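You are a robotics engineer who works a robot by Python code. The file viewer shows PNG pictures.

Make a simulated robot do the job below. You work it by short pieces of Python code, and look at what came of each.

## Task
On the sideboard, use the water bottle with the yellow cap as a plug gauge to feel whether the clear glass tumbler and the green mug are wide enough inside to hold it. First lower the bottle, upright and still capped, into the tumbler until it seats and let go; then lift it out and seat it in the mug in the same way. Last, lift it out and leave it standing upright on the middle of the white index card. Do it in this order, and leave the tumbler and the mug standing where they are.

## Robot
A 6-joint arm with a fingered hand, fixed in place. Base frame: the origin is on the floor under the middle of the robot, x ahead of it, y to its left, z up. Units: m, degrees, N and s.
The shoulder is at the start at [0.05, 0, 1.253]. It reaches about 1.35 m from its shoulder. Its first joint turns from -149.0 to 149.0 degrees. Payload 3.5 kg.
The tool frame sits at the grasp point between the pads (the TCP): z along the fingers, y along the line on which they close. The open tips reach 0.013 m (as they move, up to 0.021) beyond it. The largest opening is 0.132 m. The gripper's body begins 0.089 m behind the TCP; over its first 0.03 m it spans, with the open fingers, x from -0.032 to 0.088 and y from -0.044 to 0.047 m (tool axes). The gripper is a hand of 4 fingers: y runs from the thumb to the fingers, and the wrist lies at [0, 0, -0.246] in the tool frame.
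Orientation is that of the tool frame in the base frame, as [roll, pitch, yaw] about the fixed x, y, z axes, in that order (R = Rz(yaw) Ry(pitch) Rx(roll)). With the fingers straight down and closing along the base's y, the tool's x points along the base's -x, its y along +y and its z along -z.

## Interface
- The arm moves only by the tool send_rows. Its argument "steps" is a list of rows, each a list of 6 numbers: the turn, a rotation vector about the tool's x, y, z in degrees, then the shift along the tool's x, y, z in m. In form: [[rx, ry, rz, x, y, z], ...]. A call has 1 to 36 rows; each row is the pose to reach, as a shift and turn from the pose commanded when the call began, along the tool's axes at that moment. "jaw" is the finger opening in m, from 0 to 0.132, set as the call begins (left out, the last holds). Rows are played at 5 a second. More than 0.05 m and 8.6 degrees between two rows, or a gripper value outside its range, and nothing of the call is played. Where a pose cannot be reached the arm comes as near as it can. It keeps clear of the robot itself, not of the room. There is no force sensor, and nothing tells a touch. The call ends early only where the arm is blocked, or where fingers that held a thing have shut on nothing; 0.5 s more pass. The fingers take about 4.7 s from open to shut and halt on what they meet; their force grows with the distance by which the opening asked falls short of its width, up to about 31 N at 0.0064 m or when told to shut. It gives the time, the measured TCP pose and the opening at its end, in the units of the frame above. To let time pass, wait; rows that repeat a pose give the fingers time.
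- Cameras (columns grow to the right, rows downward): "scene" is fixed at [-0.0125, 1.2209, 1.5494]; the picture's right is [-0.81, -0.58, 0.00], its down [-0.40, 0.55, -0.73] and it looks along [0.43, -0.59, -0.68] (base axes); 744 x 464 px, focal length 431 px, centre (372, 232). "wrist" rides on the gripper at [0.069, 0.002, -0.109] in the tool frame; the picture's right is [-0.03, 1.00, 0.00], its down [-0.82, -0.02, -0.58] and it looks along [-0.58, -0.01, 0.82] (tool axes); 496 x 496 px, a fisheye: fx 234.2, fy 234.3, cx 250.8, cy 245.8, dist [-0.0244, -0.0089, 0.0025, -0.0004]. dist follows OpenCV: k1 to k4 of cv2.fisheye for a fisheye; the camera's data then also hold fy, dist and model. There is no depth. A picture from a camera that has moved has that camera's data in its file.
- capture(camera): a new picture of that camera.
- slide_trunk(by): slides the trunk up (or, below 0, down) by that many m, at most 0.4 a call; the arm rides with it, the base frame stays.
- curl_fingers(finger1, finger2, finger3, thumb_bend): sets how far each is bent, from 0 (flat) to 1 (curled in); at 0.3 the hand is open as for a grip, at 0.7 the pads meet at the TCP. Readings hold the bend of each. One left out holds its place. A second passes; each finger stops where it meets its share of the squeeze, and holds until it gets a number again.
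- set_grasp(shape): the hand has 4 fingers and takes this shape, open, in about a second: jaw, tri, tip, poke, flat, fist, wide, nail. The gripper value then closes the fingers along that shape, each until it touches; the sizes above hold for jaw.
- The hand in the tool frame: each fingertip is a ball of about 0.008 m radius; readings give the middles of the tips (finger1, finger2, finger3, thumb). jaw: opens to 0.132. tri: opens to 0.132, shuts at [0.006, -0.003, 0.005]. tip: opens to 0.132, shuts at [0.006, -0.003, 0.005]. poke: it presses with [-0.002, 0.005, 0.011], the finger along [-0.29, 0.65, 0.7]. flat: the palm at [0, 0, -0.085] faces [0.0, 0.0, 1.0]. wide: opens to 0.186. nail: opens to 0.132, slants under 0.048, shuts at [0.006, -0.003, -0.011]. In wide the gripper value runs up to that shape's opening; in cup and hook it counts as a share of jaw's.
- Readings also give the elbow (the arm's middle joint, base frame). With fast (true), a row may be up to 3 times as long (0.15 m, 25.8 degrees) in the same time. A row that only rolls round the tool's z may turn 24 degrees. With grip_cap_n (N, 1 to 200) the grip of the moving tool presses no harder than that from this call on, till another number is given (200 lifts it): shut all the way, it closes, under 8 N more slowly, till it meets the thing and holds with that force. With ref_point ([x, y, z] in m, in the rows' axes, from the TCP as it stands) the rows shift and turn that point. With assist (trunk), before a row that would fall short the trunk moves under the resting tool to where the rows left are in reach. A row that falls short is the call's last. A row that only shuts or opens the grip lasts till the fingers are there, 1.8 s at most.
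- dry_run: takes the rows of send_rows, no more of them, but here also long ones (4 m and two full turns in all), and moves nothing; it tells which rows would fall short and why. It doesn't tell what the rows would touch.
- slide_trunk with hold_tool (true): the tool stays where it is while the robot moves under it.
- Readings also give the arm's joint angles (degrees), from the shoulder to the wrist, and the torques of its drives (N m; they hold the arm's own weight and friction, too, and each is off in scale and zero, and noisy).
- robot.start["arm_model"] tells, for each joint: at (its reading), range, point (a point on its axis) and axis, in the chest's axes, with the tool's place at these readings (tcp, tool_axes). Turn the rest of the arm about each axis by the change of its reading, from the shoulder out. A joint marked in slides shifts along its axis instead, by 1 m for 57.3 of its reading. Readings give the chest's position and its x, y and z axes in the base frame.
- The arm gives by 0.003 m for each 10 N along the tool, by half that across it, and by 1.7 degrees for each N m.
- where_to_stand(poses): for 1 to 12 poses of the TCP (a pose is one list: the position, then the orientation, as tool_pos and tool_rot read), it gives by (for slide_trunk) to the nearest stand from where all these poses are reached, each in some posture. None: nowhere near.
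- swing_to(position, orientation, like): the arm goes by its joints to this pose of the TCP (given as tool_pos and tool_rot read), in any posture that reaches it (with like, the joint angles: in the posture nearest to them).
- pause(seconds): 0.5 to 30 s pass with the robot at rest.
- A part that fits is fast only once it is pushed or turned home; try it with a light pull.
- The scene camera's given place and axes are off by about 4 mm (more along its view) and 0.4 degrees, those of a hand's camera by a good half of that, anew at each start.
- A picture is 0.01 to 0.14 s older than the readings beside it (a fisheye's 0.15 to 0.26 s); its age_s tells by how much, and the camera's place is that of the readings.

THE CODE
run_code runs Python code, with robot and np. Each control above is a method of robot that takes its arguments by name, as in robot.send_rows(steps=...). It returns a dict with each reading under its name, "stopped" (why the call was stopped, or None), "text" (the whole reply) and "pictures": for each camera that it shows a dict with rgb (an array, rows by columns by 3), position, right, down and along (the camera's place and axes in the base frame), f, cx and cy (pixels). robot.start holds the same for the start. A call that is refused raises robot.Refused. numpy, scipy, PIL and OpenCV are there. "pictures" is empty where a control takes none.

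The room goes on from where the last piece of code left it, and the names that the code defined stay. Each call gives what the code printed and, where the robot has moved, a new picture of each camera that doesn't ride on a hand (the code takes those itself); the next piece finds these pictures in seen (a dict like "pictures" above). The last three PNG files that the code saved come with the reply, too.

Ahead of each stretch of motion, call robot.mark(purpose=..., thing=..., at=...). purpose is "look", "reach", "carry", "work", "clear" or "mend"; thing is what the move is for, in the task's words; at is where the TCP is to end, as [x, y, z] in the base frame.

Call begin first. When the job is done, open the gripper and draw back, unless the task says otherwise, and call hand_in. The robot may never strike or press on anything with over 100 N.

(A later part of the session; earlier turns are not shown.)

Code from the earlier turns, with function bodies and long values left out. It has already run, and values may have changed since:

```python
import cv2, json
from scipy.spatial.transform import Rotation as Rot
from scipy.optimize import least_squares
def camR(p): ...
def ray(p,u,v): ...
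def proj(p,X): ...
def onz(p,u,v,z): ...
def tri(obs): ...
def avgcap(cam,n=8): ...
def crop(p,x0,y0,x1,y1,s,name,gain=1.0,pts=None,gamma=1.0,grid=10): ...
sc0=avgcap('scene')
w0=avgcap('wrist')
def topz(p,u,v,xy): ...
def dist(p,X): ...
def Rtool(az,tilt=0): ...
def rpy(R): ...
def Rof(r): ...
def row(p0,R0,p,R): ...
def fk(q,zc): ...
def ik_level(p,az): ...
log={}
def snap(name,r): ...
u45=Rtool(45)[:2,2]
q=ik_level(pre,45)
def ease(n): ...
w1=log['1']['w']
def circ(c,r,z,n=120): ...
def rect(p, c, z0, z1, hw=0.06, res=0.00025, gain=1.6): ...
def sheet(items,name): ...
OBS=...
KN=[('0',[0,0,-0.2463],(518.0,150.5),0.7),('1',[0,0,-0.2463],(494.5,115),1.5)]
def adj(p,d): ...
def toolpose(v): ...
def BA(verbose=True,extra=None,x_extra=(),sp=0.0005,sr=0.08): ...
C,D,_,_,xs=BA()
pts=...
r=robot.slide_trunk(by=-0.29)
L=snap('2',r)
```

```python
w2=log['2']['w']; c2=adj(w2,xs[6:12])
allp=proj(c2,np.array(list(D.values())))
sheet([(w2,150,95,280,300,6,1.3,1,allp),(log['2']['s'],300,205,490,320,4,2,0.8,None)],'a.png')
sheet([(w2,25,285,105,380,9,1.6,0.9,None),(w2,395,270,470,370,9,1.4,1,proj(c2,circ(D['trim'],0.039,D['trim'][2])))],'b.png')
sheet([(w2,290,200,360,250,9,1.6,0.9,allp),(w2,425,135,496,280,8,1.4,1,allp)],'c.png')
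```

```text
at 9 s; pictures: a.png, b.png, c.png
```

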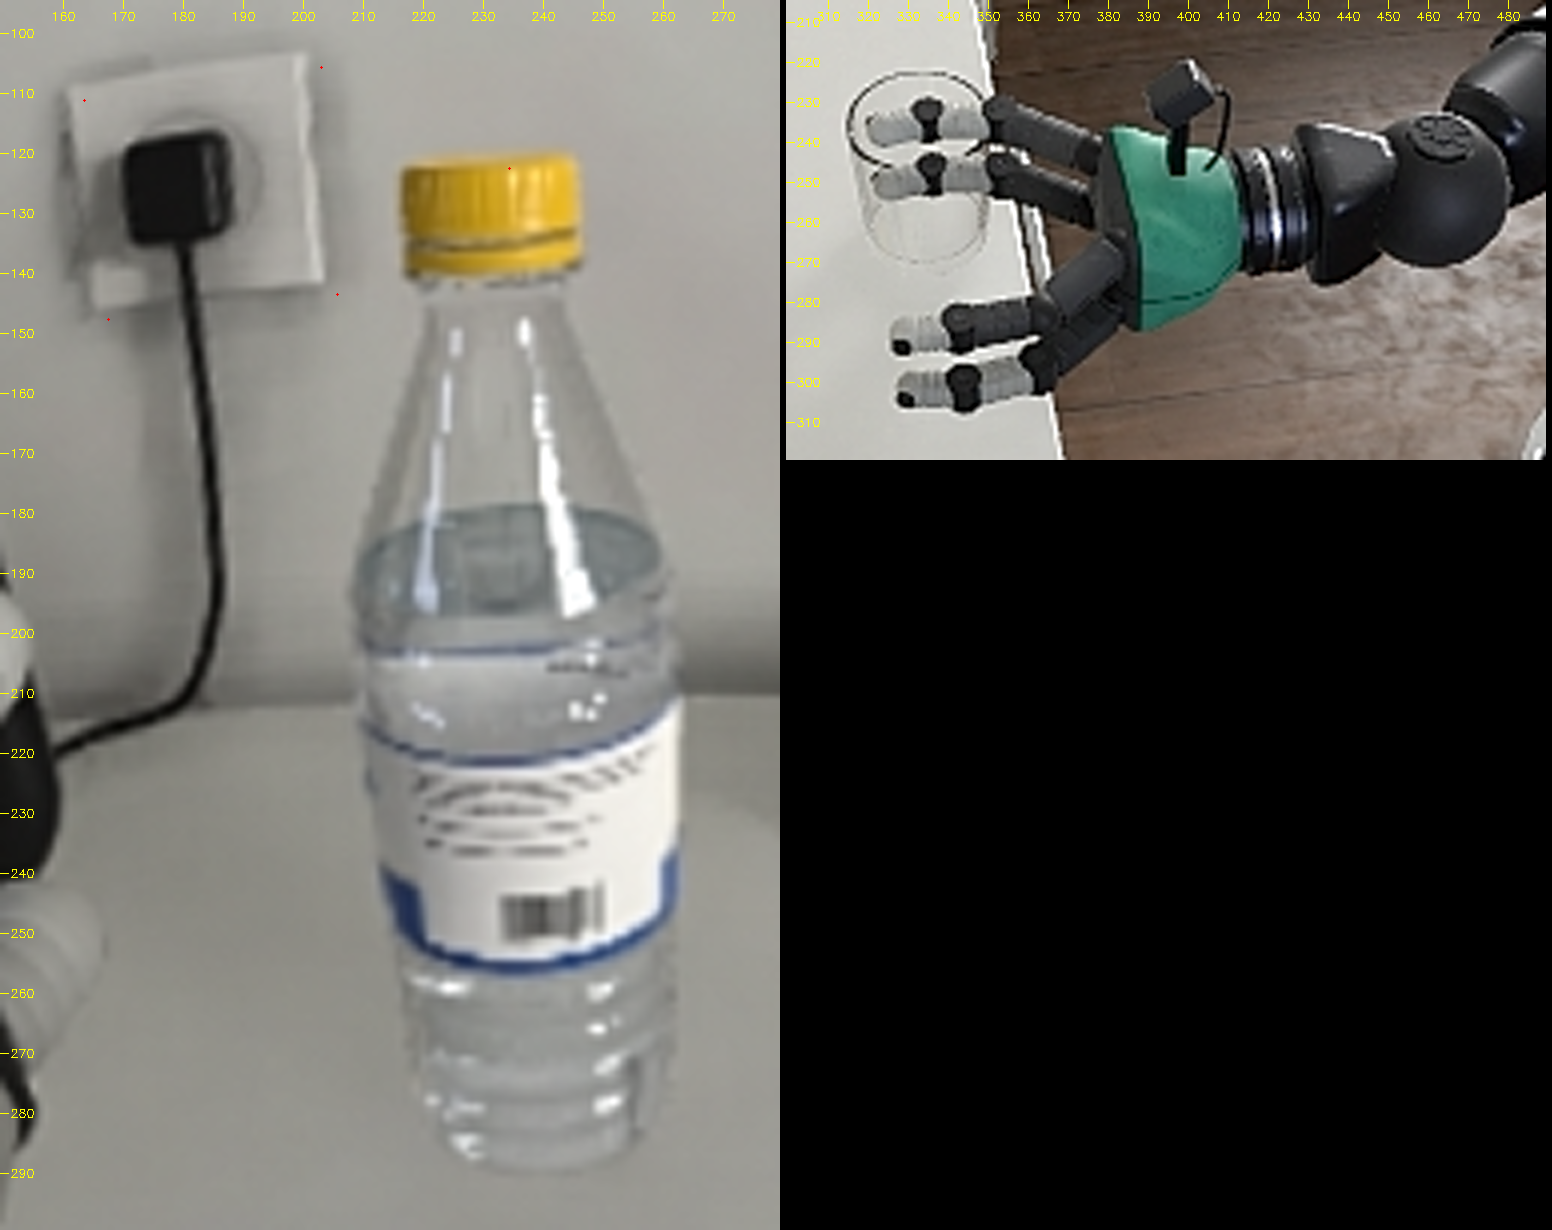

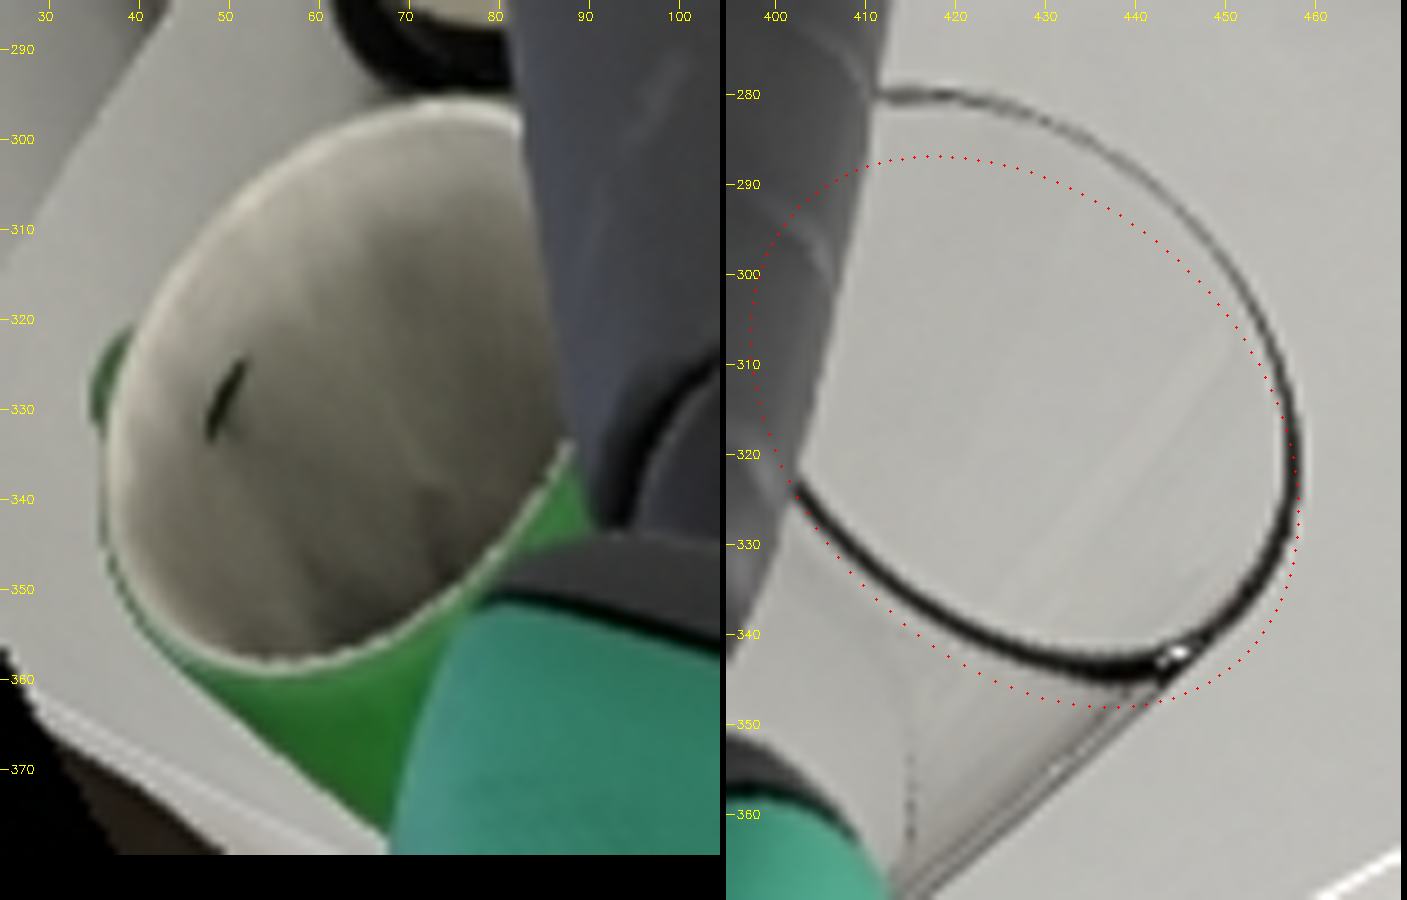

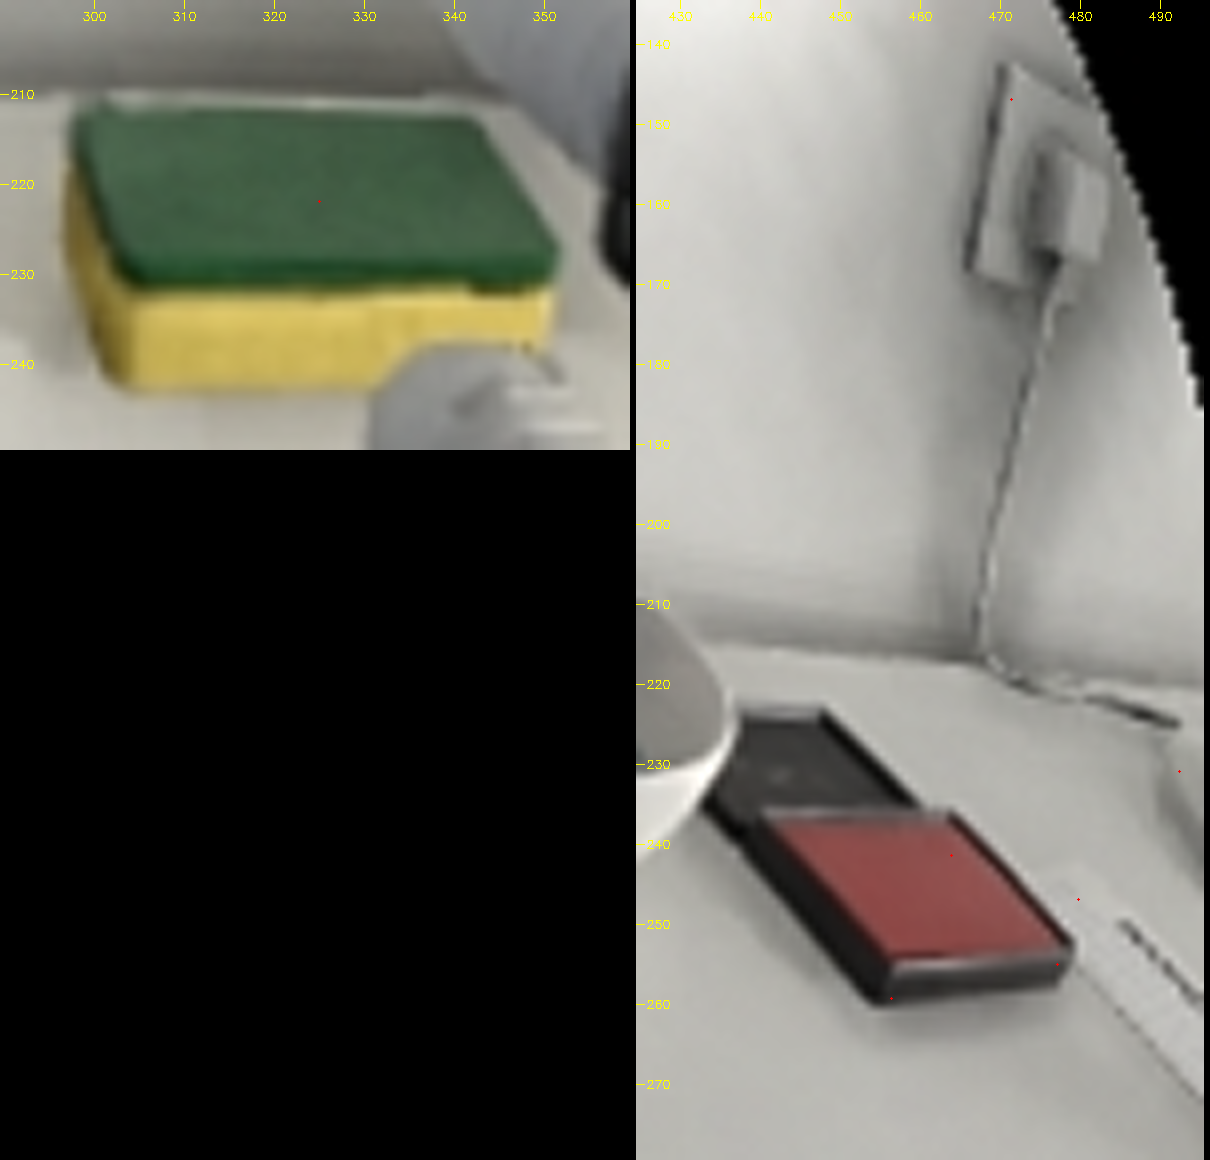

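```python
from scipy.ndimage import map_coordinates
for n,uv in dict(sockTR=(200.5,103.3),sockTL=(161,109),sockBL=(165,146),sockBR=(203.4,141.5),cap=(231.3,121.6),spongeC=(323.7,219.3),red1=(462.5,237),red2=(477,252.5),red3=(456.3,254.3),sock2=(470.5,142.5),lead=(492.3,225),c1=(479.5,242)).items(): OBS[n]['2']=uv
KN.append(('2',[0,0,-0.2463],(461.0,252.5),1.0))
OBS.pop('trim',None)
def trace(p,guess,mode,w=2.5):
    # refine hand-picked points normal to the curve
    g=p['rgb'].mean(2); G=np.array(guess,float); out=[]
    e=cv2.fitEllipse(G.astype(np.float32)); c=np.array(e[0]); a=np.radians(e[2]); Rm=np.array([[np.cos(a),-np.sin(a)],[np.sin(a),np.cos(a)]]); A=Rm@np.diag(1/(np.array(e[1])/2)**2)@Rm.T
    for q in G:
        n=A@(q-c);n/=np.linalg.norm(n);t=np.arange(-w,w,0.05);P=q+t[:,None]*n
        v=map_coordinates(g,[P[:,1],P[:,0]],order=3)
        if mode=='dark': i=v.argmin()
        elif mode=='bright': i=v.argmax()
        elif mode=='up': i=np.gradient(v).argmax()
        elif mode=='down': i=np.gradient(v).argmin()
        out.append(P[i])
    return np.array(out)
RIM={'t':{
 's':trace(sc0,[(315.3,235),(317,229.5),(321,226),(328,223),(338,223),(344,225),(348.5,229),(350,234),(348.5,240),(344,243.8),(338,246),(331,247),(325,246),(319,243.3),(316.3,240)],'dark',1.5),
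 '0':trace(w0,[(220.5,353.5),(218.7,350),(220,346),(224,343.3),(230,342),(244,342),(250,343.5),(255,346),(257.2,350),(256,353.5)],'dark',1.5),
 '2':trace(w2,[(414,280),(422,280.5),(430,283),(438,287.5),(446,294.5),(452,302),(456,311),(457.6,320),(456,330),(451,338),(440,343.7),(432,343.3),(424,341),(416,336.5),(409,331),(404,325.5)],'dark',2)},
 'm':{
 's':trace(sc0,[(342,370),(343,363),(346.5,357),(352,352.3),(358,350),(365,349.3),(372,350.3),(379,353.7),(384,358.5),(387,365),(387,372),(385,379),(380,385.3),(373,389),(367,390.2),(359,390),(352,387),(346,381),(343,376)],'bright',1.5),
 '2':trace(w2,[(81,297.7),(74,296.5),(66,298),(58,301.7),(50,308),(43,317),(38.5,327),(37.2,336),(38,346),(41.5,353.5),(48,358),(56,358.8),(65,356.3),(73,352),(80,345.5),(86,337)],'bright',1.5)}}
def circres(c,uv,x,y,z,r):
    Q=proj(c,circ((x,y),r,z,90));d=((uv[:,None]-Q[None])**2).sum(2);i=d.argmin(1)
    a=2*np.pi*i/90
    for _ in range(2):
        f=lambda a:proj(c,np.stack([x+r*np.cos(a),y+r*np.sin(a),np.full(len(a),z)],1))
        q=f(a);t=(f(a+1e-4)-q)/1e-4;a=a+np.clip(((uv-q)*t).sum(1)/(t*t).sum(1),-.07,.07)
    t/=np.linalg.norm(t,axis=1)[:,None]
    return (uv-q)[:,0]*t[:,1]-(uv-q)[:,1]*t[:,0]
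def extra(C,D,e):
    o=[]
    for j,k in enumerate('tm'):
        for v,uv in RIM[k].items(): o.append(circres(C[v],uv,*e[4*j:4*j+4])/0.5)
    return np.concatenate(o)
e0=[0.465,0.705,0.885,0.039,0.212,0.93,0.89,0.038]
C,D,E,sdE,xs=BA(extra=extra,x_extra=e0,sp=0.0007,sr=0.15)
print(E.round(4),(sdE*1000).round(1))
for j,k in enumerate('tm'):
    for v,uv in RIM[k].items(): print(k,v,circres(C[v],uv,*E[4*j:4*j+4]).round(1))
```

```text
s [-0.6 -1.9  0.7] [-0.31  0.32  0.07]
mount [ 4.8  1.1 -4.5] [-0.11 -0.26  0.01]
0 [0.1 0.2 0. ] [-0.05  0.04  0.02]
1 [ 0.  -0.2  0.1] [ 0.17 -0.19 -0.22]
2 [ 0.3  0.1 -0.3] [-0.19 -0.    0.19]
sockTR [0.546  1.1504 1.0381] [2.4 2.2 1.5] {'s': [-0.2, -0.4], '1': [-0.2, 0.5], '0': [0.1, 0.2], '2': [-0.1, 0.3]}
sockTL [0.4866 1.2089 1.039 ] [2.3 2.3 1.6] {'s': [-0.1, -0.2], '1': [-0.5, -0.1], '0': [-0.3, 0.1], '2': [-0.0, 0.4]}
sockBL [0.4862 1.2084 0.9577] [2.3 2.4 1.8] {'s': [0.2, 0.3], '1': [0.0, -0.4], '2': [0.3, -0.2]}
sockBR [0.545  1.1492 0.9574] [2.7 2.8 1.9] {'1': [0.1, 0.1], '0': [0.1, -0.1], '2': [0.0, -0.1]}
spongeC [0.6306 0.914  0.8277] [2.8 1.6 2.4] {'s': [0.1, 0.2], '1': [0.4, -0.0], '2': [-0.1, -0.1]}
cap [0.4457 0.9401 1.0126] [1.7 1.3 1.3] {'s': [0.0, 0.2], '1': [0.1, 0.0], '2': [0.0, -0.1]}
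c1 [0.9451 0.5406 0.7953] [6.  2.8 3.9] {'s': [-0.1, 0.1], '1': [-0.0, 0.0], '2': [0.1, 0.1]}
c2 [0.8684 0.438  0.7953] [5.4 3.4 3.9] {'s': [-0.2, 0.2], '1': [0.3, 0.2]}
c3 [0.8089 0.4808 0.7952] [5.  3.2 3.9] {'s': [0.4, -0.4], '1': [-0.5, -0.3]}
knob [0.7899 0.4258 0.8532] [7.5 6.  6.5] {'s': [-0.2, -0.2], '1': [-0.1, 0.2]}
red1 [0.8795 0.6129 0.809 ] [5.2 2.2 3.5] {'s': [-0.0, 0.4], '1': [-0.2, -0.3], '2': [0.7, -0.0]}
red2 [0.8379 0.568  0.8076] [5.1 2.4 3.5] {'s': [-0.1, 0.4], '1': [0.4, 0.3], '2': [-0.0, -0.3]}
red3 [0.7667 0.6363 0.8081] [4.3 1.8 3.2] {'s': [0.3, -0.1], '1': [0.0, -0.5], '2': [-0.2, 0.1]}
sock2 [1.0572 0.6396 1.0365] [5.8 2.4 2.3] {'s': [0.0, -0.2], '1': [-0.1, 0.1], '2': [-0.1, 0.1]}
lead [1.1516 0.4533 0.8037] [8.5 4.1 4.6] {'s': [0.1, -0.1], '1': [-0.3, -0.2], '2': [0.0, 0.2]}
b1 [ 0.1439 -0.1755  0.0161] [ 7.1 53.9 61.5] {'s': [0.0, 0.0], '0': [0.0, 0.0]}
b2 [0.207  0.0332 0.014 ] [ 5.6 22.5 31.4] {'s': [-0.0, -0.0], '0': [-0.0, -0.0]}
b3 [0.0542 0.2026 0.0307] [ 2.8 12.3 20.7] {'s': [0.1, 0.0], '0': [0.1, 0.2]}
b4 [-0.1587  0.1435  0.0152] [ 3.6 12.2 19.4] {'s': [-0.0, 0.0], '0': [-0.0, -0.0]}
pl1 [ 0.0354 -0.0745  0.1452] [ 3.1 38.1 43.3] {'s': [-0.1, 0.0], '0': [-0.1, -0.1]}
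pl2 [0.0331 0.0915 0.1561] [ 2.7 19.4 26.1] {'s': [-0.1, -0.0], '0': [-0.1, -0.1]}
h1 [0.5555 0.4941 0.6462] [3.9 2.9 4.5] {'s': [0.0, -0.0], '0': [0.0, -0.0]}
h2 [0.4355 0.6148 0.6475] [2.9 2.  4.1] {'s': [0.0, 0.2], '0': [-0.1, 0.2]}
0 [ 0.1 -0.1]
1 [-0.9 -0.1]
2 [-0.3 -2. ]
[0.464  0.7013 0.8861 0.0395 0.2115 0.9263 0.8916 0.0378] [2.  0.9 1.8 0.3 1.  1.4 1.6 0.2]
t s [ 0.3  0.3  0.1 -0.3  0.   0.1  0.5  0.3 -0.4 -0.1  0.1 -0.   0.1 -0.3
 -0.1]
t 0 [-1.5  0.4 -0.2 -0.1  0.3  0.1 -0.2 -0.5  0.3  0.1]
t 2 [ 0.2  0.1 -0.4 -0.3 -0.4 -0.2  0.1  0.3  0.6  0.3 -1.1 -0.3 -0.   0.2
  0.2  0.2]
m s [ 0.5  0.5 -1.1 -1.1 -0.8 -0.6 -0.8  0.1 -0.2  0.1 -0.2 -0.1 -0.3 -0.6
 -0.3 -0.5 -0.4 -0.3  0.1]
m 2 [ 0.6  0.1  0.3  0.1  0.4  0.1  0.1  0.4  0.1  0.1  0.2  0.2 -0.   0.2
  0.3  0.6]
at 9 s; pictures: none, as the robot has not moved
```

```python
B=D['cap'][:2]
def sil(c,u,v,B):
    X=topz(c,u,v,B); d=ray(c,u,v); return round(float(np.cross(d[:2]/np.linalg.norm(d[:2]),X[:2]-B)),4),round(float(X[2]),4)
for uv in [(220.5,146),(243,144),(213.5,172),(255,169),(209.2,187),(259.8,185),(208.3,193),(261,190),(209,204),(262,200),(210,218),(263,213),(213,243),(262.5,243),(216.5,262),(261,265),(219.5,280)]:
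    print(uv,sil(C['2'],*uv,B))
print('water',topz(C['2'],234.5,187.5,B),topz(C['s'],255,293.5,B))
for z in (0.79,0.795,0.8): print(z,'front bottom r',np.linalg.norm(onz(C['2'],241,289.7,z)[:2]-B),np.linalg.norm(onz(C['s'],267,349.6,z)[:2]-B), 'mug bottom r',np.linalg.norm(onz(C['s'],360,415.8,z)[:2]-E[4:6]),'mug floor r',np.linalg.norm(onz(C['s'],365,377,z+0.005)[:2]-E[4:6]))
print('tumbler floor',topz(C['s'],334.5,260.2,E[:2]),topz(C['0'],239.7,318,E[:2]))
for z in (0.8,0.803,0.806): print(z,[np.linalg.norm(onz(C[v],*uv,z)[:2]-E[:2]).round(4) for v,uv in [('s',(333,270)),('s',(335,250.3)),('s',(320,260)),('s',(349,261)),('0',(240,326.5)),('0',(238,310))]])
pts=np.vstack([circ(B,0.032,z,60) for z in (0.80,0.91,0.93,0.945)])
crop(w2,195,110,280,300,7,'a.png',1.3,pts=proj(C['2'],pts));
```

```text
(220.5, 146) (0.0132, 0.9859)
(243, 144) (-0.0113, 0.9864)
(213.5, 172) (0.0233, 0.9567)
(255, 169) (-0.0235, 0.9569)
(209.2, 187) (0.0299, 0.9395)
(259.8, 185) (-0.0286, 0.9374)
(208.3, 193) (0.0317, 0.9323)
(261, 190) (-0.0299, 0.9312)
(209, 204) (0.0325, 0.9182)
(262, 200) (-0.0309, 0.9183)
(210, 218) (0.0335, 0.8995)
(263, 213) (-0.032, 0.9009)
(213, 243) (0.0342, 0.8625)
(262.5, 243) (-0.0312, 0.8562)
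(216.5, 262) (0.0334, 0.8302)
(261, 265) (-0.0291, 0.8178)
(219.5, 280) (0.0332, 0.7956)
water [0.44507837 0.94057599 0.93500211] [0.4458917  0.9403923  0.93343162]
0.79 front bottom r 0.022056891687912455 0.0273049977412161 mug bottom r 0.035672925984340784 mug floor r 0.03643549943452839
0.795 front bottom r 0.02684297690323474 0.03050324302675027 mug bottom r 0.03778525147439432 mug floor r 0.033757917426311686
0.8 front bottom r 0.03163654883061718 0.03373109145034497 mug bottom r 0.0399065518398543 mug floor r 0.031080520436785736
tumbler floor [0.46438368 0.70161012 0.80200644] [0.46412773 0.7022847  0.80007444]
0.8 [np.float64(0.0293), np.float64(0.0346), np.float64(0.0352), np.float64(0.0338), np.float64(0.0344), np.float64(0.0291)]
0.803 [np.float64(0.0319), np.float64(0.0317), np.float64(0.0347), np.float64(0.0342), np.float64(0.0301), np.float64(0.0328)]
0.806 [np.float64(0.0346), np.float64(0.0288), np.float64(0.0343), np.float64(0.0348), np.float64(0.0258), np.float64(0.0365)]
at 9 s; pictures: a.png
```

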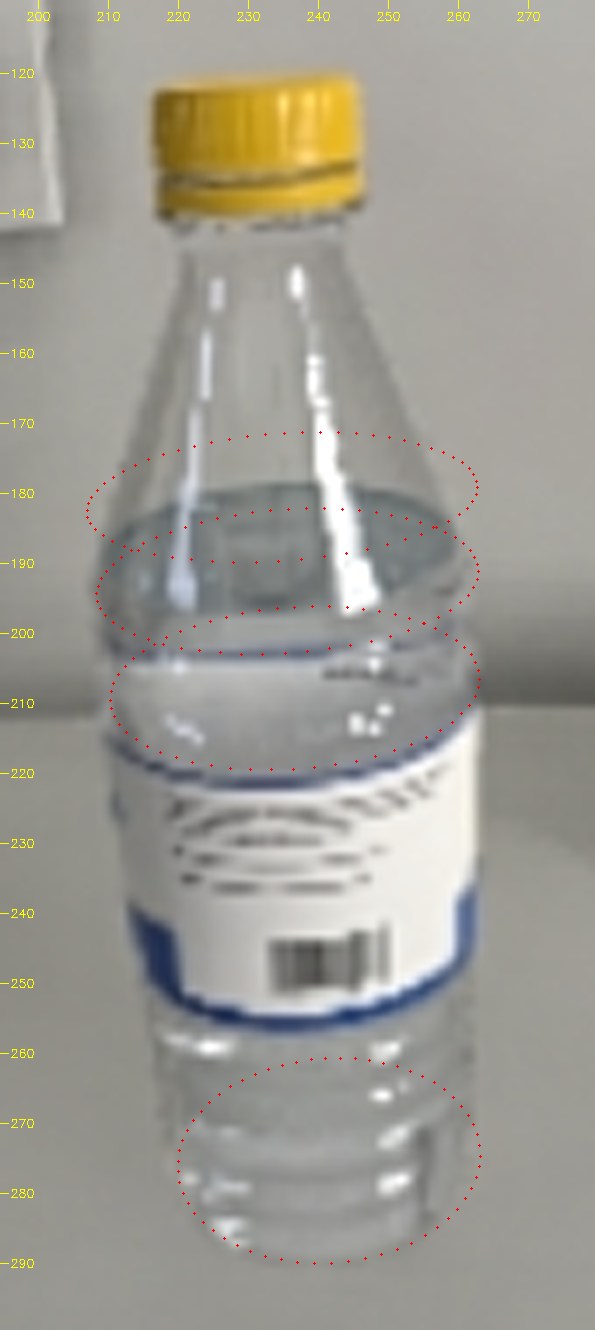

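```python
robot.mark(purpose='reach',thing='water bottle with the yellow cap',at=[0.442,0.937,0.921])
r=robot.slide_trunk(by=-0.042)
L=snap('3',r)
def tips(v): p,R=toolpose(v); return p+np.array(log[v]['r']['fingertips'])@R.T
def balls(c,X,r=0.008):
    o=[]
    for P in X:
        d=P-c['position'];d/=np.linalg.norm(d);a=np.cross(d,[0.1,0.2,1]);a/=np.linalg.norm(a);b=np.cross(d,a);t=np.linspace(0,2*np.pi,24,endpoint=False)[:,None]
        o.append(proj(c,P+r*(a*np.cos(t)+b*np.sin(t))))
    return np.vstack(o)
c3=adj(L['w'],xs[6:12])
rims=np.vstack([circ(E[:2],E[3],E[2],60),circ(E[4:6],E[7],E[6],60)])
pp=np.vstack([balls(c3,tips('3')),proj(c3,rims),proj(c3,np.array(list(D.values())))])
crop(L['w'],0,70,270,380,4,'a.png',1.4,grid=20,pts=pp)
crop(L['w'],280,110,496,380,5,'b.png',1.4,grid=20,pts=pp)
p,R=toolpose('3')
crop(L['s'],305,225,490,335,7,'c.png',2,gamma=0.8,pts=np.vstack([balls(C['s'],tips('3')),balls(C['s'],[p-0.2463*R[:,2]],0.036)]));
```

```text
clock: 10.5
tool_pos: [0.3559, 0.8273, 0.9217]
tool_rot: [-104.2, -90.0, -30.8]
opening: 0.1083
shape: jaw
bend: [0.37, 0.37, 0.37, 0.37]
fingertips: [[0.018, 0.0622, 0.0046], [-0.0179, 0.0628, 0.0052], [-0.0178, -0.0628, 0.0052], [0.0173, -0.0623, 0.0065]]
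joint angles: [-78.5, 0.0, 5.4, 5.4, 90.0, 33.5, 0.0]
joint torques: [-0.03, -0.23, -0.13, -0.09, -0.43, 0.0, -0.03]
elbow: [0.1637, 0.556, 0.9207]
trunk travel left (down, up): [-0.586, 0.384]
chest position: [0.0001, 0.0, 0.9219]
chest axes: [[1.0, 0.0, 0.0], [0.0, 1.0, 0.0], [0.0, 0.0, 1.0]]
at 10 s; pictures: scene, a.png, b.png, c.png
```

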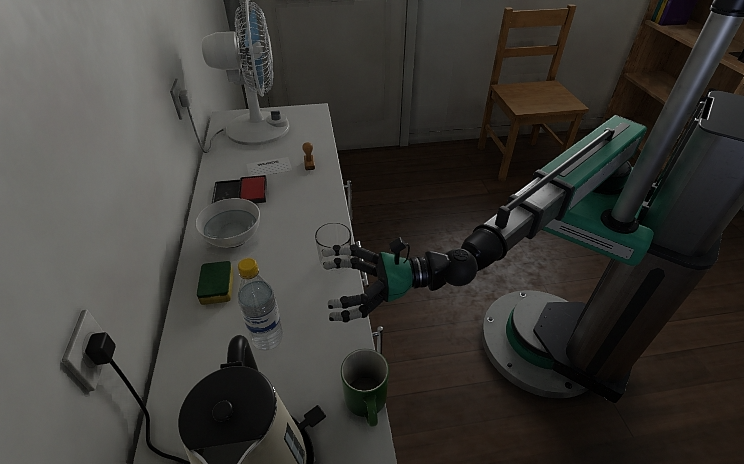

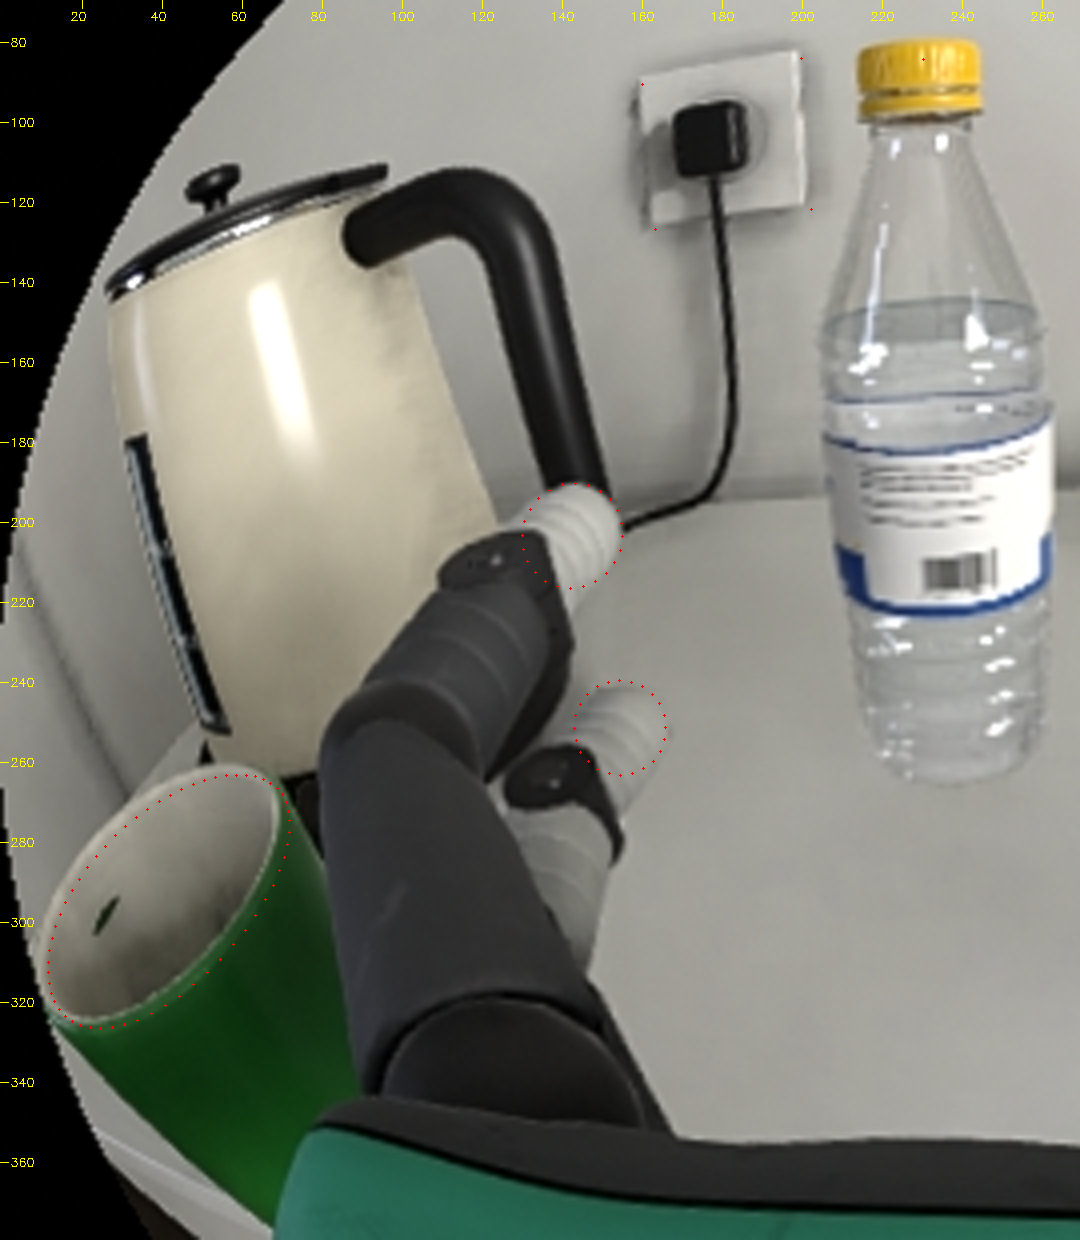

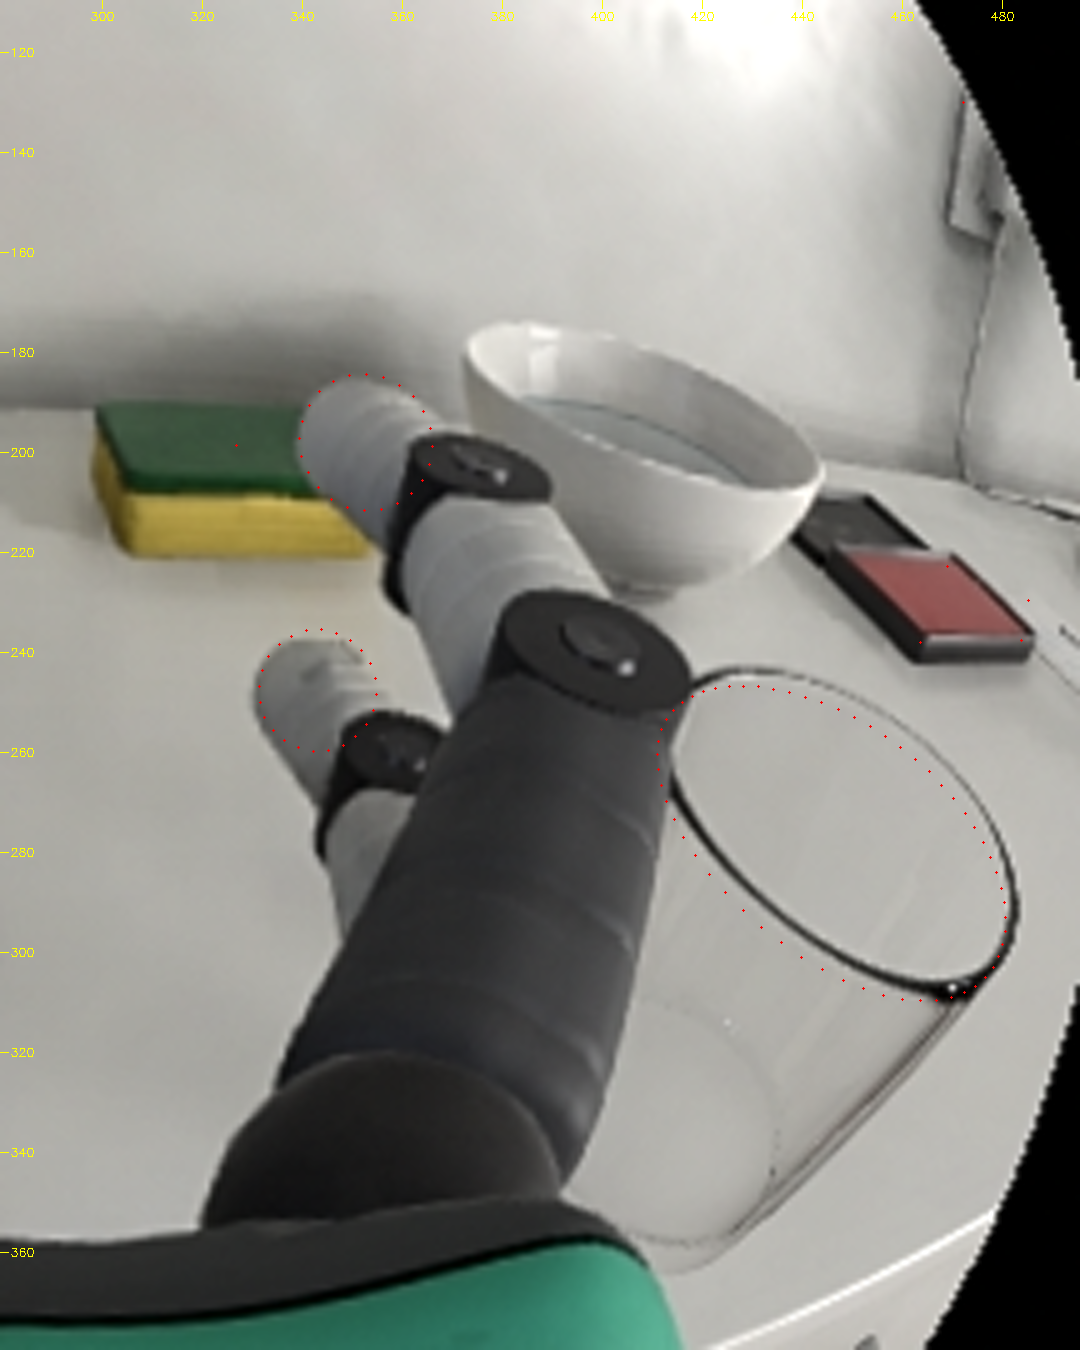

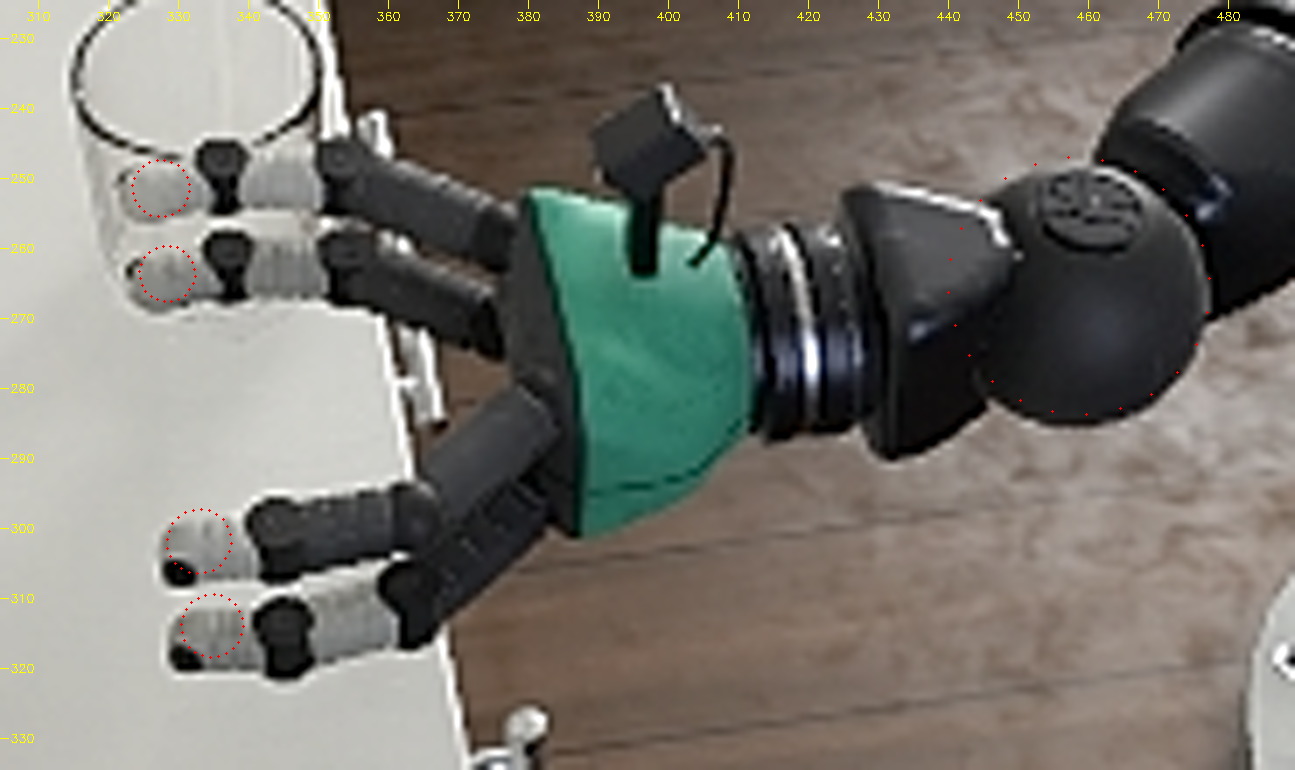

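```python
w3=log['3']['w']
for n,uv in dict(sockTR=(199,82),sockTL=(159,88.8),sockBL=(162.3,125.3),sockBR=(201,120.2),red1=(468.6,221.3),red2=(484,235.5),red3=(463.8,236.6)).items(): OBS[n]['3']=uv
def g(px,x0,y0,sc_): return [(x0+x/sc_-0.5,y0+y/sc_-0.5) for x,y in px]
RIM['t']['3']=trace(w3,g([(700,683),(745,670),(800,677),(860,703),(920,748),(970,800),(1003,860),(1014,910),(1000,965),(915,988),(860,970),(800,933),(745,885),(700,830),(678,795)],280,110,5),'dark',2)
RIM['m']['3']=trace(w3,g([(235,766),(180,780),(125,812),(80,860),(50,920),(43,970),(58,1010),(95,1021),(150,1003),(205,955),(250,895),(275,835),(277,795)],0,70,4),'bright',1.5)
KN[2]=('2',[0,0,-0.2463],(461.0,251.8),0.7)
KN.append(('3',[0,0,-0.2463],(458.7,266.5),0.7))
ft=log['3']['r']['fingertips']
for t,uv in zip(ft,[(326.3,252),(327.4,264.5),(332.1,303),(333.3,315.5)]): KN.append(('3',t,uv,1.0))
FT=list(zip(ft,[(352.3,198.7),(342.2,249.2),(155.3,253),(141.8,203.6)]))
def extra(C,D,e):
    o=[]
    for j,k in enumerate('tm'):
        for v,uv in RIM[k].items(): o.append(circres(C[v],uv,*e[4*j:4*j+4])/0.5)
    o.append((C['2']['position']-C['3']['position']-[0,0,0.042])/0.0005)
    o.append((C['1']['position']-C['2']['position']-[0,0,0.29])/0.001)
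    return np.concatenate(o)
C,D,E,sdE,xs=BA(extra=extra,x_extra=E,sp=0.0007,sr=0.15)
print(E.round(4),(sdE*1000).round(1))
for j,k in enumerate('tm'):
    for v,uv in RIM[k].items(): print(k,v,circres(C[v],uv,*E[4*j:4*j+4]).round(1))
print((proj(adj(w3,xs[6:12]),tips('3'))-np.array([f[1] for f in FT])).round(1))
```

```text
s [ 1.  -2.6  5.5] [-0.29  0.3   0.03]
mount [ 4.9  1.7 -4.5] [-0.17 -0.28  0.01]
0 [ 0.1  0.4 -0. ] [-0.06  0.01  0.01]
1 [-0.1 -0.4 -0.1] [ 0.13 -0.23 -0.24]
2 [ 0.1 -0.5 -1.3] [-0.08 -0.01  0.12]
3 [0.3 0.8 1. ] [-0.07  0.05  0.07]
sockTR [0.543  1.147  1.0394] [1.6 1.4 1.2] {'s': [-0.2, -0.5], '1': [-0.1, 0.4], '0': [0.0, 0.2], '2': [-0.1, 0.2], '3': [-0.2, 0.2]}
sockTL [0.4839 1.205  1.0401] [1.6 1.5 1.2] {'s': [-0.1, -0.2], '1': [-0.4, -0.0], '0': [-0.3, 0.1], '2': [-0.0, 0.3], '3': [-0.1, 0.1]}
sockBL [0.4834 1.2045 0.9593] [1.6 1.5 1.4] {'s': [0.2, 0.3], '1': [0.1, -0.3], '2': [0.2, -0.2], '3': [0.0, -0.1]}
sockBR [0.542  1.1463 0.9588] [2.  2.1 1.4] {'1': [0.1, 0.1], '0': [0.2, -0.3], '2': [-0.1, -0.0], '3': [0.2, -0.2]}
spongeC [0.6269 0.9123 0.8306] [1.9 1.2 1.7] {'s': [0.1, 0.2], '1': [0.4, -0.1], '2': [-0.1, -0.1]}
cap [0.4437 0.9382 1.0138] [1.2 1.  1. ] {'s': [-0.1, 0.3], '1': [0.2, 0.2], '2': [-0.0, -0.2]}
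c1 [0.9389 0.5425 0.7989] [4.5 2.5 2.8] {'s': [-0.1, 0.1], '1': [-0.0, 0.0], '2': [0.1, 0.1]}
c2 [0.863  0.4404 0.799 ] [4.  3.  2.9] {'s': [-0.2, 0.2], '1': [0.3, 0.2]}
c3 [0.804  0.4828 0.7988] [3.7 2.8 2.9] {'s': [0.4, -0.4], '1': [-0.5, -0.3]}
knob [0.7858 0.4278 0.8559] [6.8 5.7 6. ] {'s': [-0.2, -0.2], '1': [-0.1, 0.3]}
red1 [0.8744 0.6143 0.8116] [3.7 1.9 2.3] {'s': [-0.2, 0.6], '1': [-0.3, -0.3], '2': [0.5, 0.2], '3': [0.4, -0.2]}
red2 [0.8321 0.5699 0.8114] [3.6 2.  2.3] {'s': [-0.2, 0.4], '1': [0.3, 0.3], '2': [0.0, -0.4], '3': [0.1, 0.1]}
red3 [0.7631 0.6366 0.8103] [3.  1.6 2.1] {'s': [0.2, -0.0], '1': [0.0, -0.5], '2': [-0.2, 0.4], '3': [0.1, -0.2]}
sock2 [1.05   0.6408 1.038 ] [4.1 2.2 1.8] {'s': [0.0, -0.2], '1': [-0.1, 0.1], '2': [-0.2, 0.1]}
lead [1.143  0.4564 0.8076] [6.4 3.6 3.4] {'s': [0.1, -0.1], '1': [-0.3, -0.3], '2': [0.0, 0.2]}
b1 [ 0.145  -0.173   0.0218] [ 6.9 54.1 61.4] {'s': [0.0, 0.0], '0': [0.0, 0.0]}
b2 [0.2076 0.036  0.0213] [ 5.3 22.3 30.7] {'s': [-0.0, -0.0], '0': [-0.0, -0.0]}
b3 [0.0554 0.2056 0.0398] [ 2.5 12.  19.7] {'s': [0.1, 0.0], '0': [0.1, 0.2]}
b4 [-0.1557  0.1476  0.0256] [ 3.3 11.9 18.3] {'s': [-0.0, 0.0], '0': [-0.0, -0.0]}
pl1 [ 0.0368 -0.0679  0.1553] [ 2.8 37.7 42.4] {'s': [-0.1, 0.0], '0': [-0.1, -0.1]}
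pl2 [0.0345 0.0962 0.1652] [ 2.4 19.1 25.2] {'s': [-0.1, -0.0], '0': [-0.1, -0.1]}
h1 [0.5529 0.4954 0.6506] [3.4 2.8 3.9] {'s': [0.0, -0.1], '0': [0.1, -0.1]}
h2 [0.4336 0.6152 0.6519] [2.5 1.9 3.4] {'s': [0.0, 0.2], '0': [-0.1, 0.2]}
0 [ 0.3 -0. ]
1 [-0.8 -0.3]
2 [-0.4 -0.6]
3 [-0.5 -0.5]
3 [ 0.3 -0. ]
3 [ 0.1 -0.3]
3 [ 1.7 11.8]
3 [ -1.4 -12.8]
[0.4613 0.7013 0.889  0.039  0.2111 0.9242 0.8935 0.0372] [1.3 0.7 1.1 0.2 0.8 0.8 1.1 0.2]
t s [ 0.1  0.2 -0.  -0.3  0.   0.1  0.5  0.4 -0.3 -0.1  0.1 -0.1 -0.  -0.4
 -0.3]
t 0 [-1.6  0.3 -0.3 -0.2  0.2  0.1 -0.3 -0.6  0.2  0. ]
t 2 [ 0.2  0.1 -0.3 -0.2 -0.2 -0.   0.3  0.5  0.8  0.4 -1.1 -0.4 -0.1  0.
  0.  -0. ]
t 3 [ 0.7  0.2 -0.2 -0.3 -0.5 -0.3 -0.   0.1 -0.1 -0.3  0.2  0.4  0.5  0.2
 -0.3]
m s [ 0.3  0.3 -1.3 -1.3 -1.  -0.9 -1.  -0.1 -0.4 -0.1 -0.3 -0.2 -0.4 -0.7
 -0.3 -0.6 -0.5 -0.4 -0. ]
m 2 [ 0.2 -0.1  0.1  0.   0.4  0.1  0.1  0.5  0.3  0.2  0.2  0.1 -0.2  0.
  0.   0.3]
m 3 [ 0.4 -0.1  0.2  0.   0.2  0.2  0.5 -0.   0.1  0.   0.4  0.6  0.6]
[[ 0.2 -1.9]
 [ 0.7 -2.7]
 [-0.9 -2.7]
 [ 0.8 -1.3]]
at 10 s; pictures: none, as the robot has not moved
```

```python
KN[-2]=('3',ft[2],(333.3,315.5),1.0);KN[-1]=('3',ft[3],(332.1,303),1.0)
C,D,E,sdE,xs=BA(verbose=False,extra=extra,x_extra=E,sp=0.0007,sr=0.15)
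print(E.round(4),D['cap'].round(4),D['c1'].round(4))
B=D['cap'][:2].copy()
cmdP,cmdR=fk(q,0.9215); print(cmdP)
tgt=np.r_[B-0.003*u45,cmdP[2]]
d=cmdR.T@(tgt-cmdP);print(d)
rows=[]
for t in ease(10):
    l=min(1,t/0.6); l=l*(2-l)
    rows.append([0,0,0,0,float(d[1]*l),float(d[2]*t)])
robot.mark(purpose='reach',thing='water bottle with the yellow cap',at=[float(x) for x in tgt])
r=robot.send_rows(steps=rows,jaw=0.09)
cmdP=tgt.copy()
L=snap('4',r)
c=adj(L['w'],xs[6:12])
pts=np.vstack([circ(B,0.0325,z,60) for z in (0.805,0.858,0.908)]+[circ(B,0.0155,1.0138,40)])
crop(L['w'],0,0,496,496,2,'a.png',1.3,grid=50,pts=proj(c,pts))
crop(L['s'],220,240,350,360,8,'b.png',1.8,pts=np.vstack([balls(C['s'],tips('4'))]));
```

```text
[0.4611 0.7013 0.8893 0.039  0.2111 0.924  0.8937 0.0372] [0.4436 0.938  1.0139] [0.9384 0.5424 0.7992]
[0.35589322 0.8289467  0.92147006]
[ 7.12945622e-07 -1.51528253e-02  1.36138759e-01]
clock: 12.9
tool_pos: [0.4429, 0.9344, 0.92]
tool_rot: [-141.4, -89.9, 6.4]
opening: 0.0881
shape: jaw
bend: [0.43, 0.43, 0.43, 0.44]
fingertips: [[0.0177, 0.0522, 0.0047], [-0.0172, 0.0526, 0.0059], [-0.0175, -0.0532, 0.0049], [0.0184, -0.0519, 0.0061]]
joint angles: [-74.0, 0.0, 8.9, 8.9, 90.2, 28.9, -0.1]
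joint torques: [-0.12, -0.14, 0.63, 0.32, -0.41, -0.05, -0.01]
elbow: [0.2414, 0.6632, 0.9191]
joints allow a turn about the tool's z of: [170.0, -170.0]
trunk travel left (down, up): [-0.586, 0.384]
chest position: [0.0001, 0.0, 0.922]
chest axes: [[1.0, 0.0, 0.0], [0.0, 1.0, 0.0], [0.0, 0.0, 1.0]]
at 13 s; pictures: scene, a.png, b.png
```

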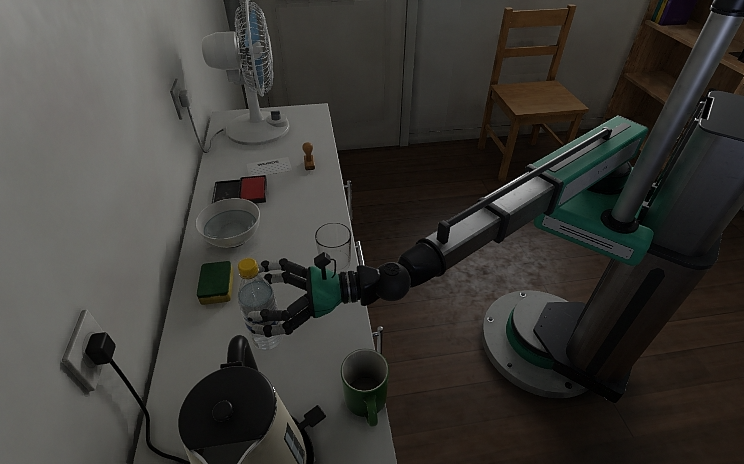

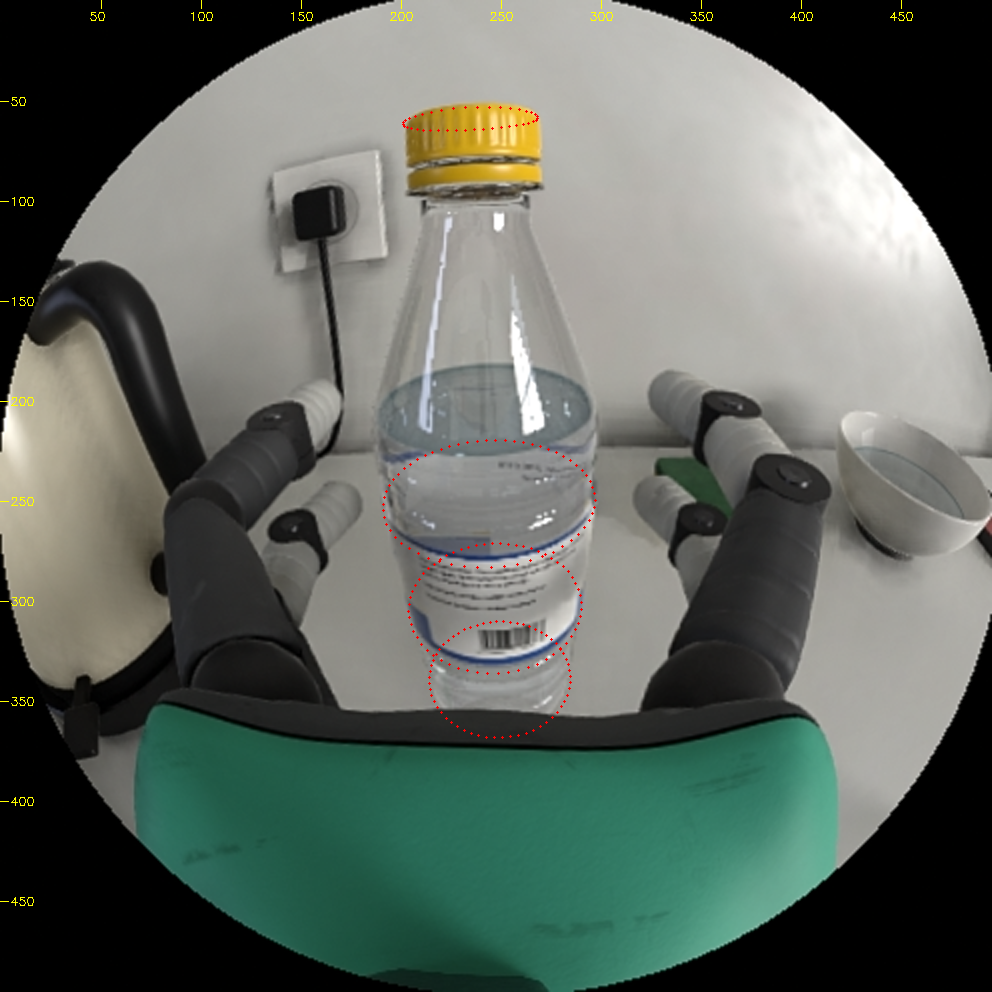

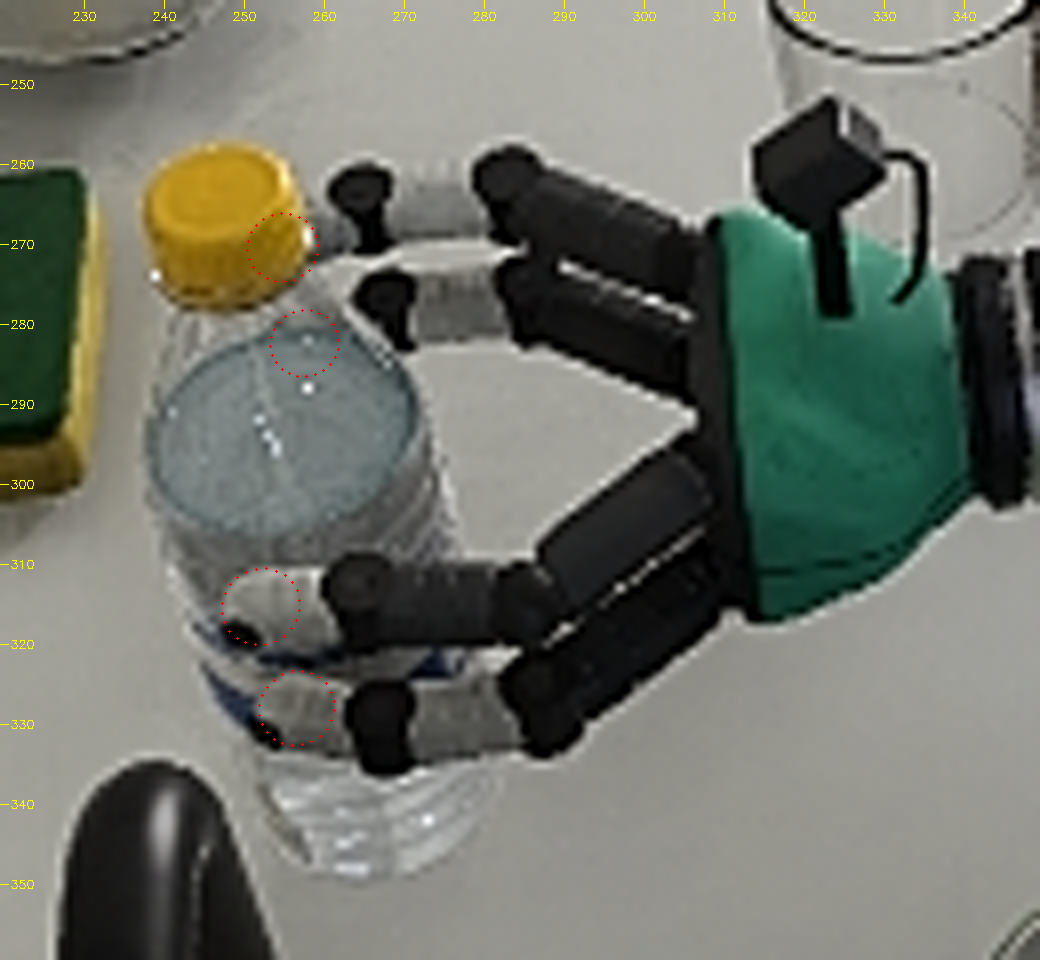

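```python
r=robot.send_rows(steps=[[0,0,0,0,0,0]],jaw=0.0,grip_cap_n=25)
L=snap('5',r)
c=adj(L['w'],xs[6:12])
crop(L['w'],100,30,400,380,3,'a.png',1.3,grid=50,pts=proj(c,pts))
crop(L['s'],220,240,350,360,8,'b.png',1.8,pts=np.vstack([balls(C['s'],tips('5'))]));
```

```text
clock: 15.1
tool_pos: [0.4424, 0.9358, 0.9207]
tool_rot: [-134.3, -89.9, -0.8]
opening: 0.052
shape: jaw
bend: [0.57, 0.56, 0.53, 0.53]
fingertips: [[0.0182, 0.0296, 0.0036], [-0.0185, 0.032, 0.0049], [-0.018, -0.0363, 0.0053], [0.0187, -0.0339, 0.0036]]
joint angles: [-74.0, 0.0, 8.9, 8.9, 90.1, 29.0, -0.1]
joint torques: [-0.23, -0.2, -1.19, -0.74, -0.24, 0.12, 0.01]
elbow: [0.2397, 0.6651, 0.9217]
joints allow a turn about the tool's z of: [170.0, -170.0]
trunk travel left (down, up): [-0.586, 0.384]
chest position: [0.0001, -0.0001, 0.922]
chest axes: [[1.0, 0.0, 0.0], [0.0, 1.0, 0.0001], [0.0, -0.0001, 1.0]]
at 15 s; pictures: scene, a.png, b.png
```

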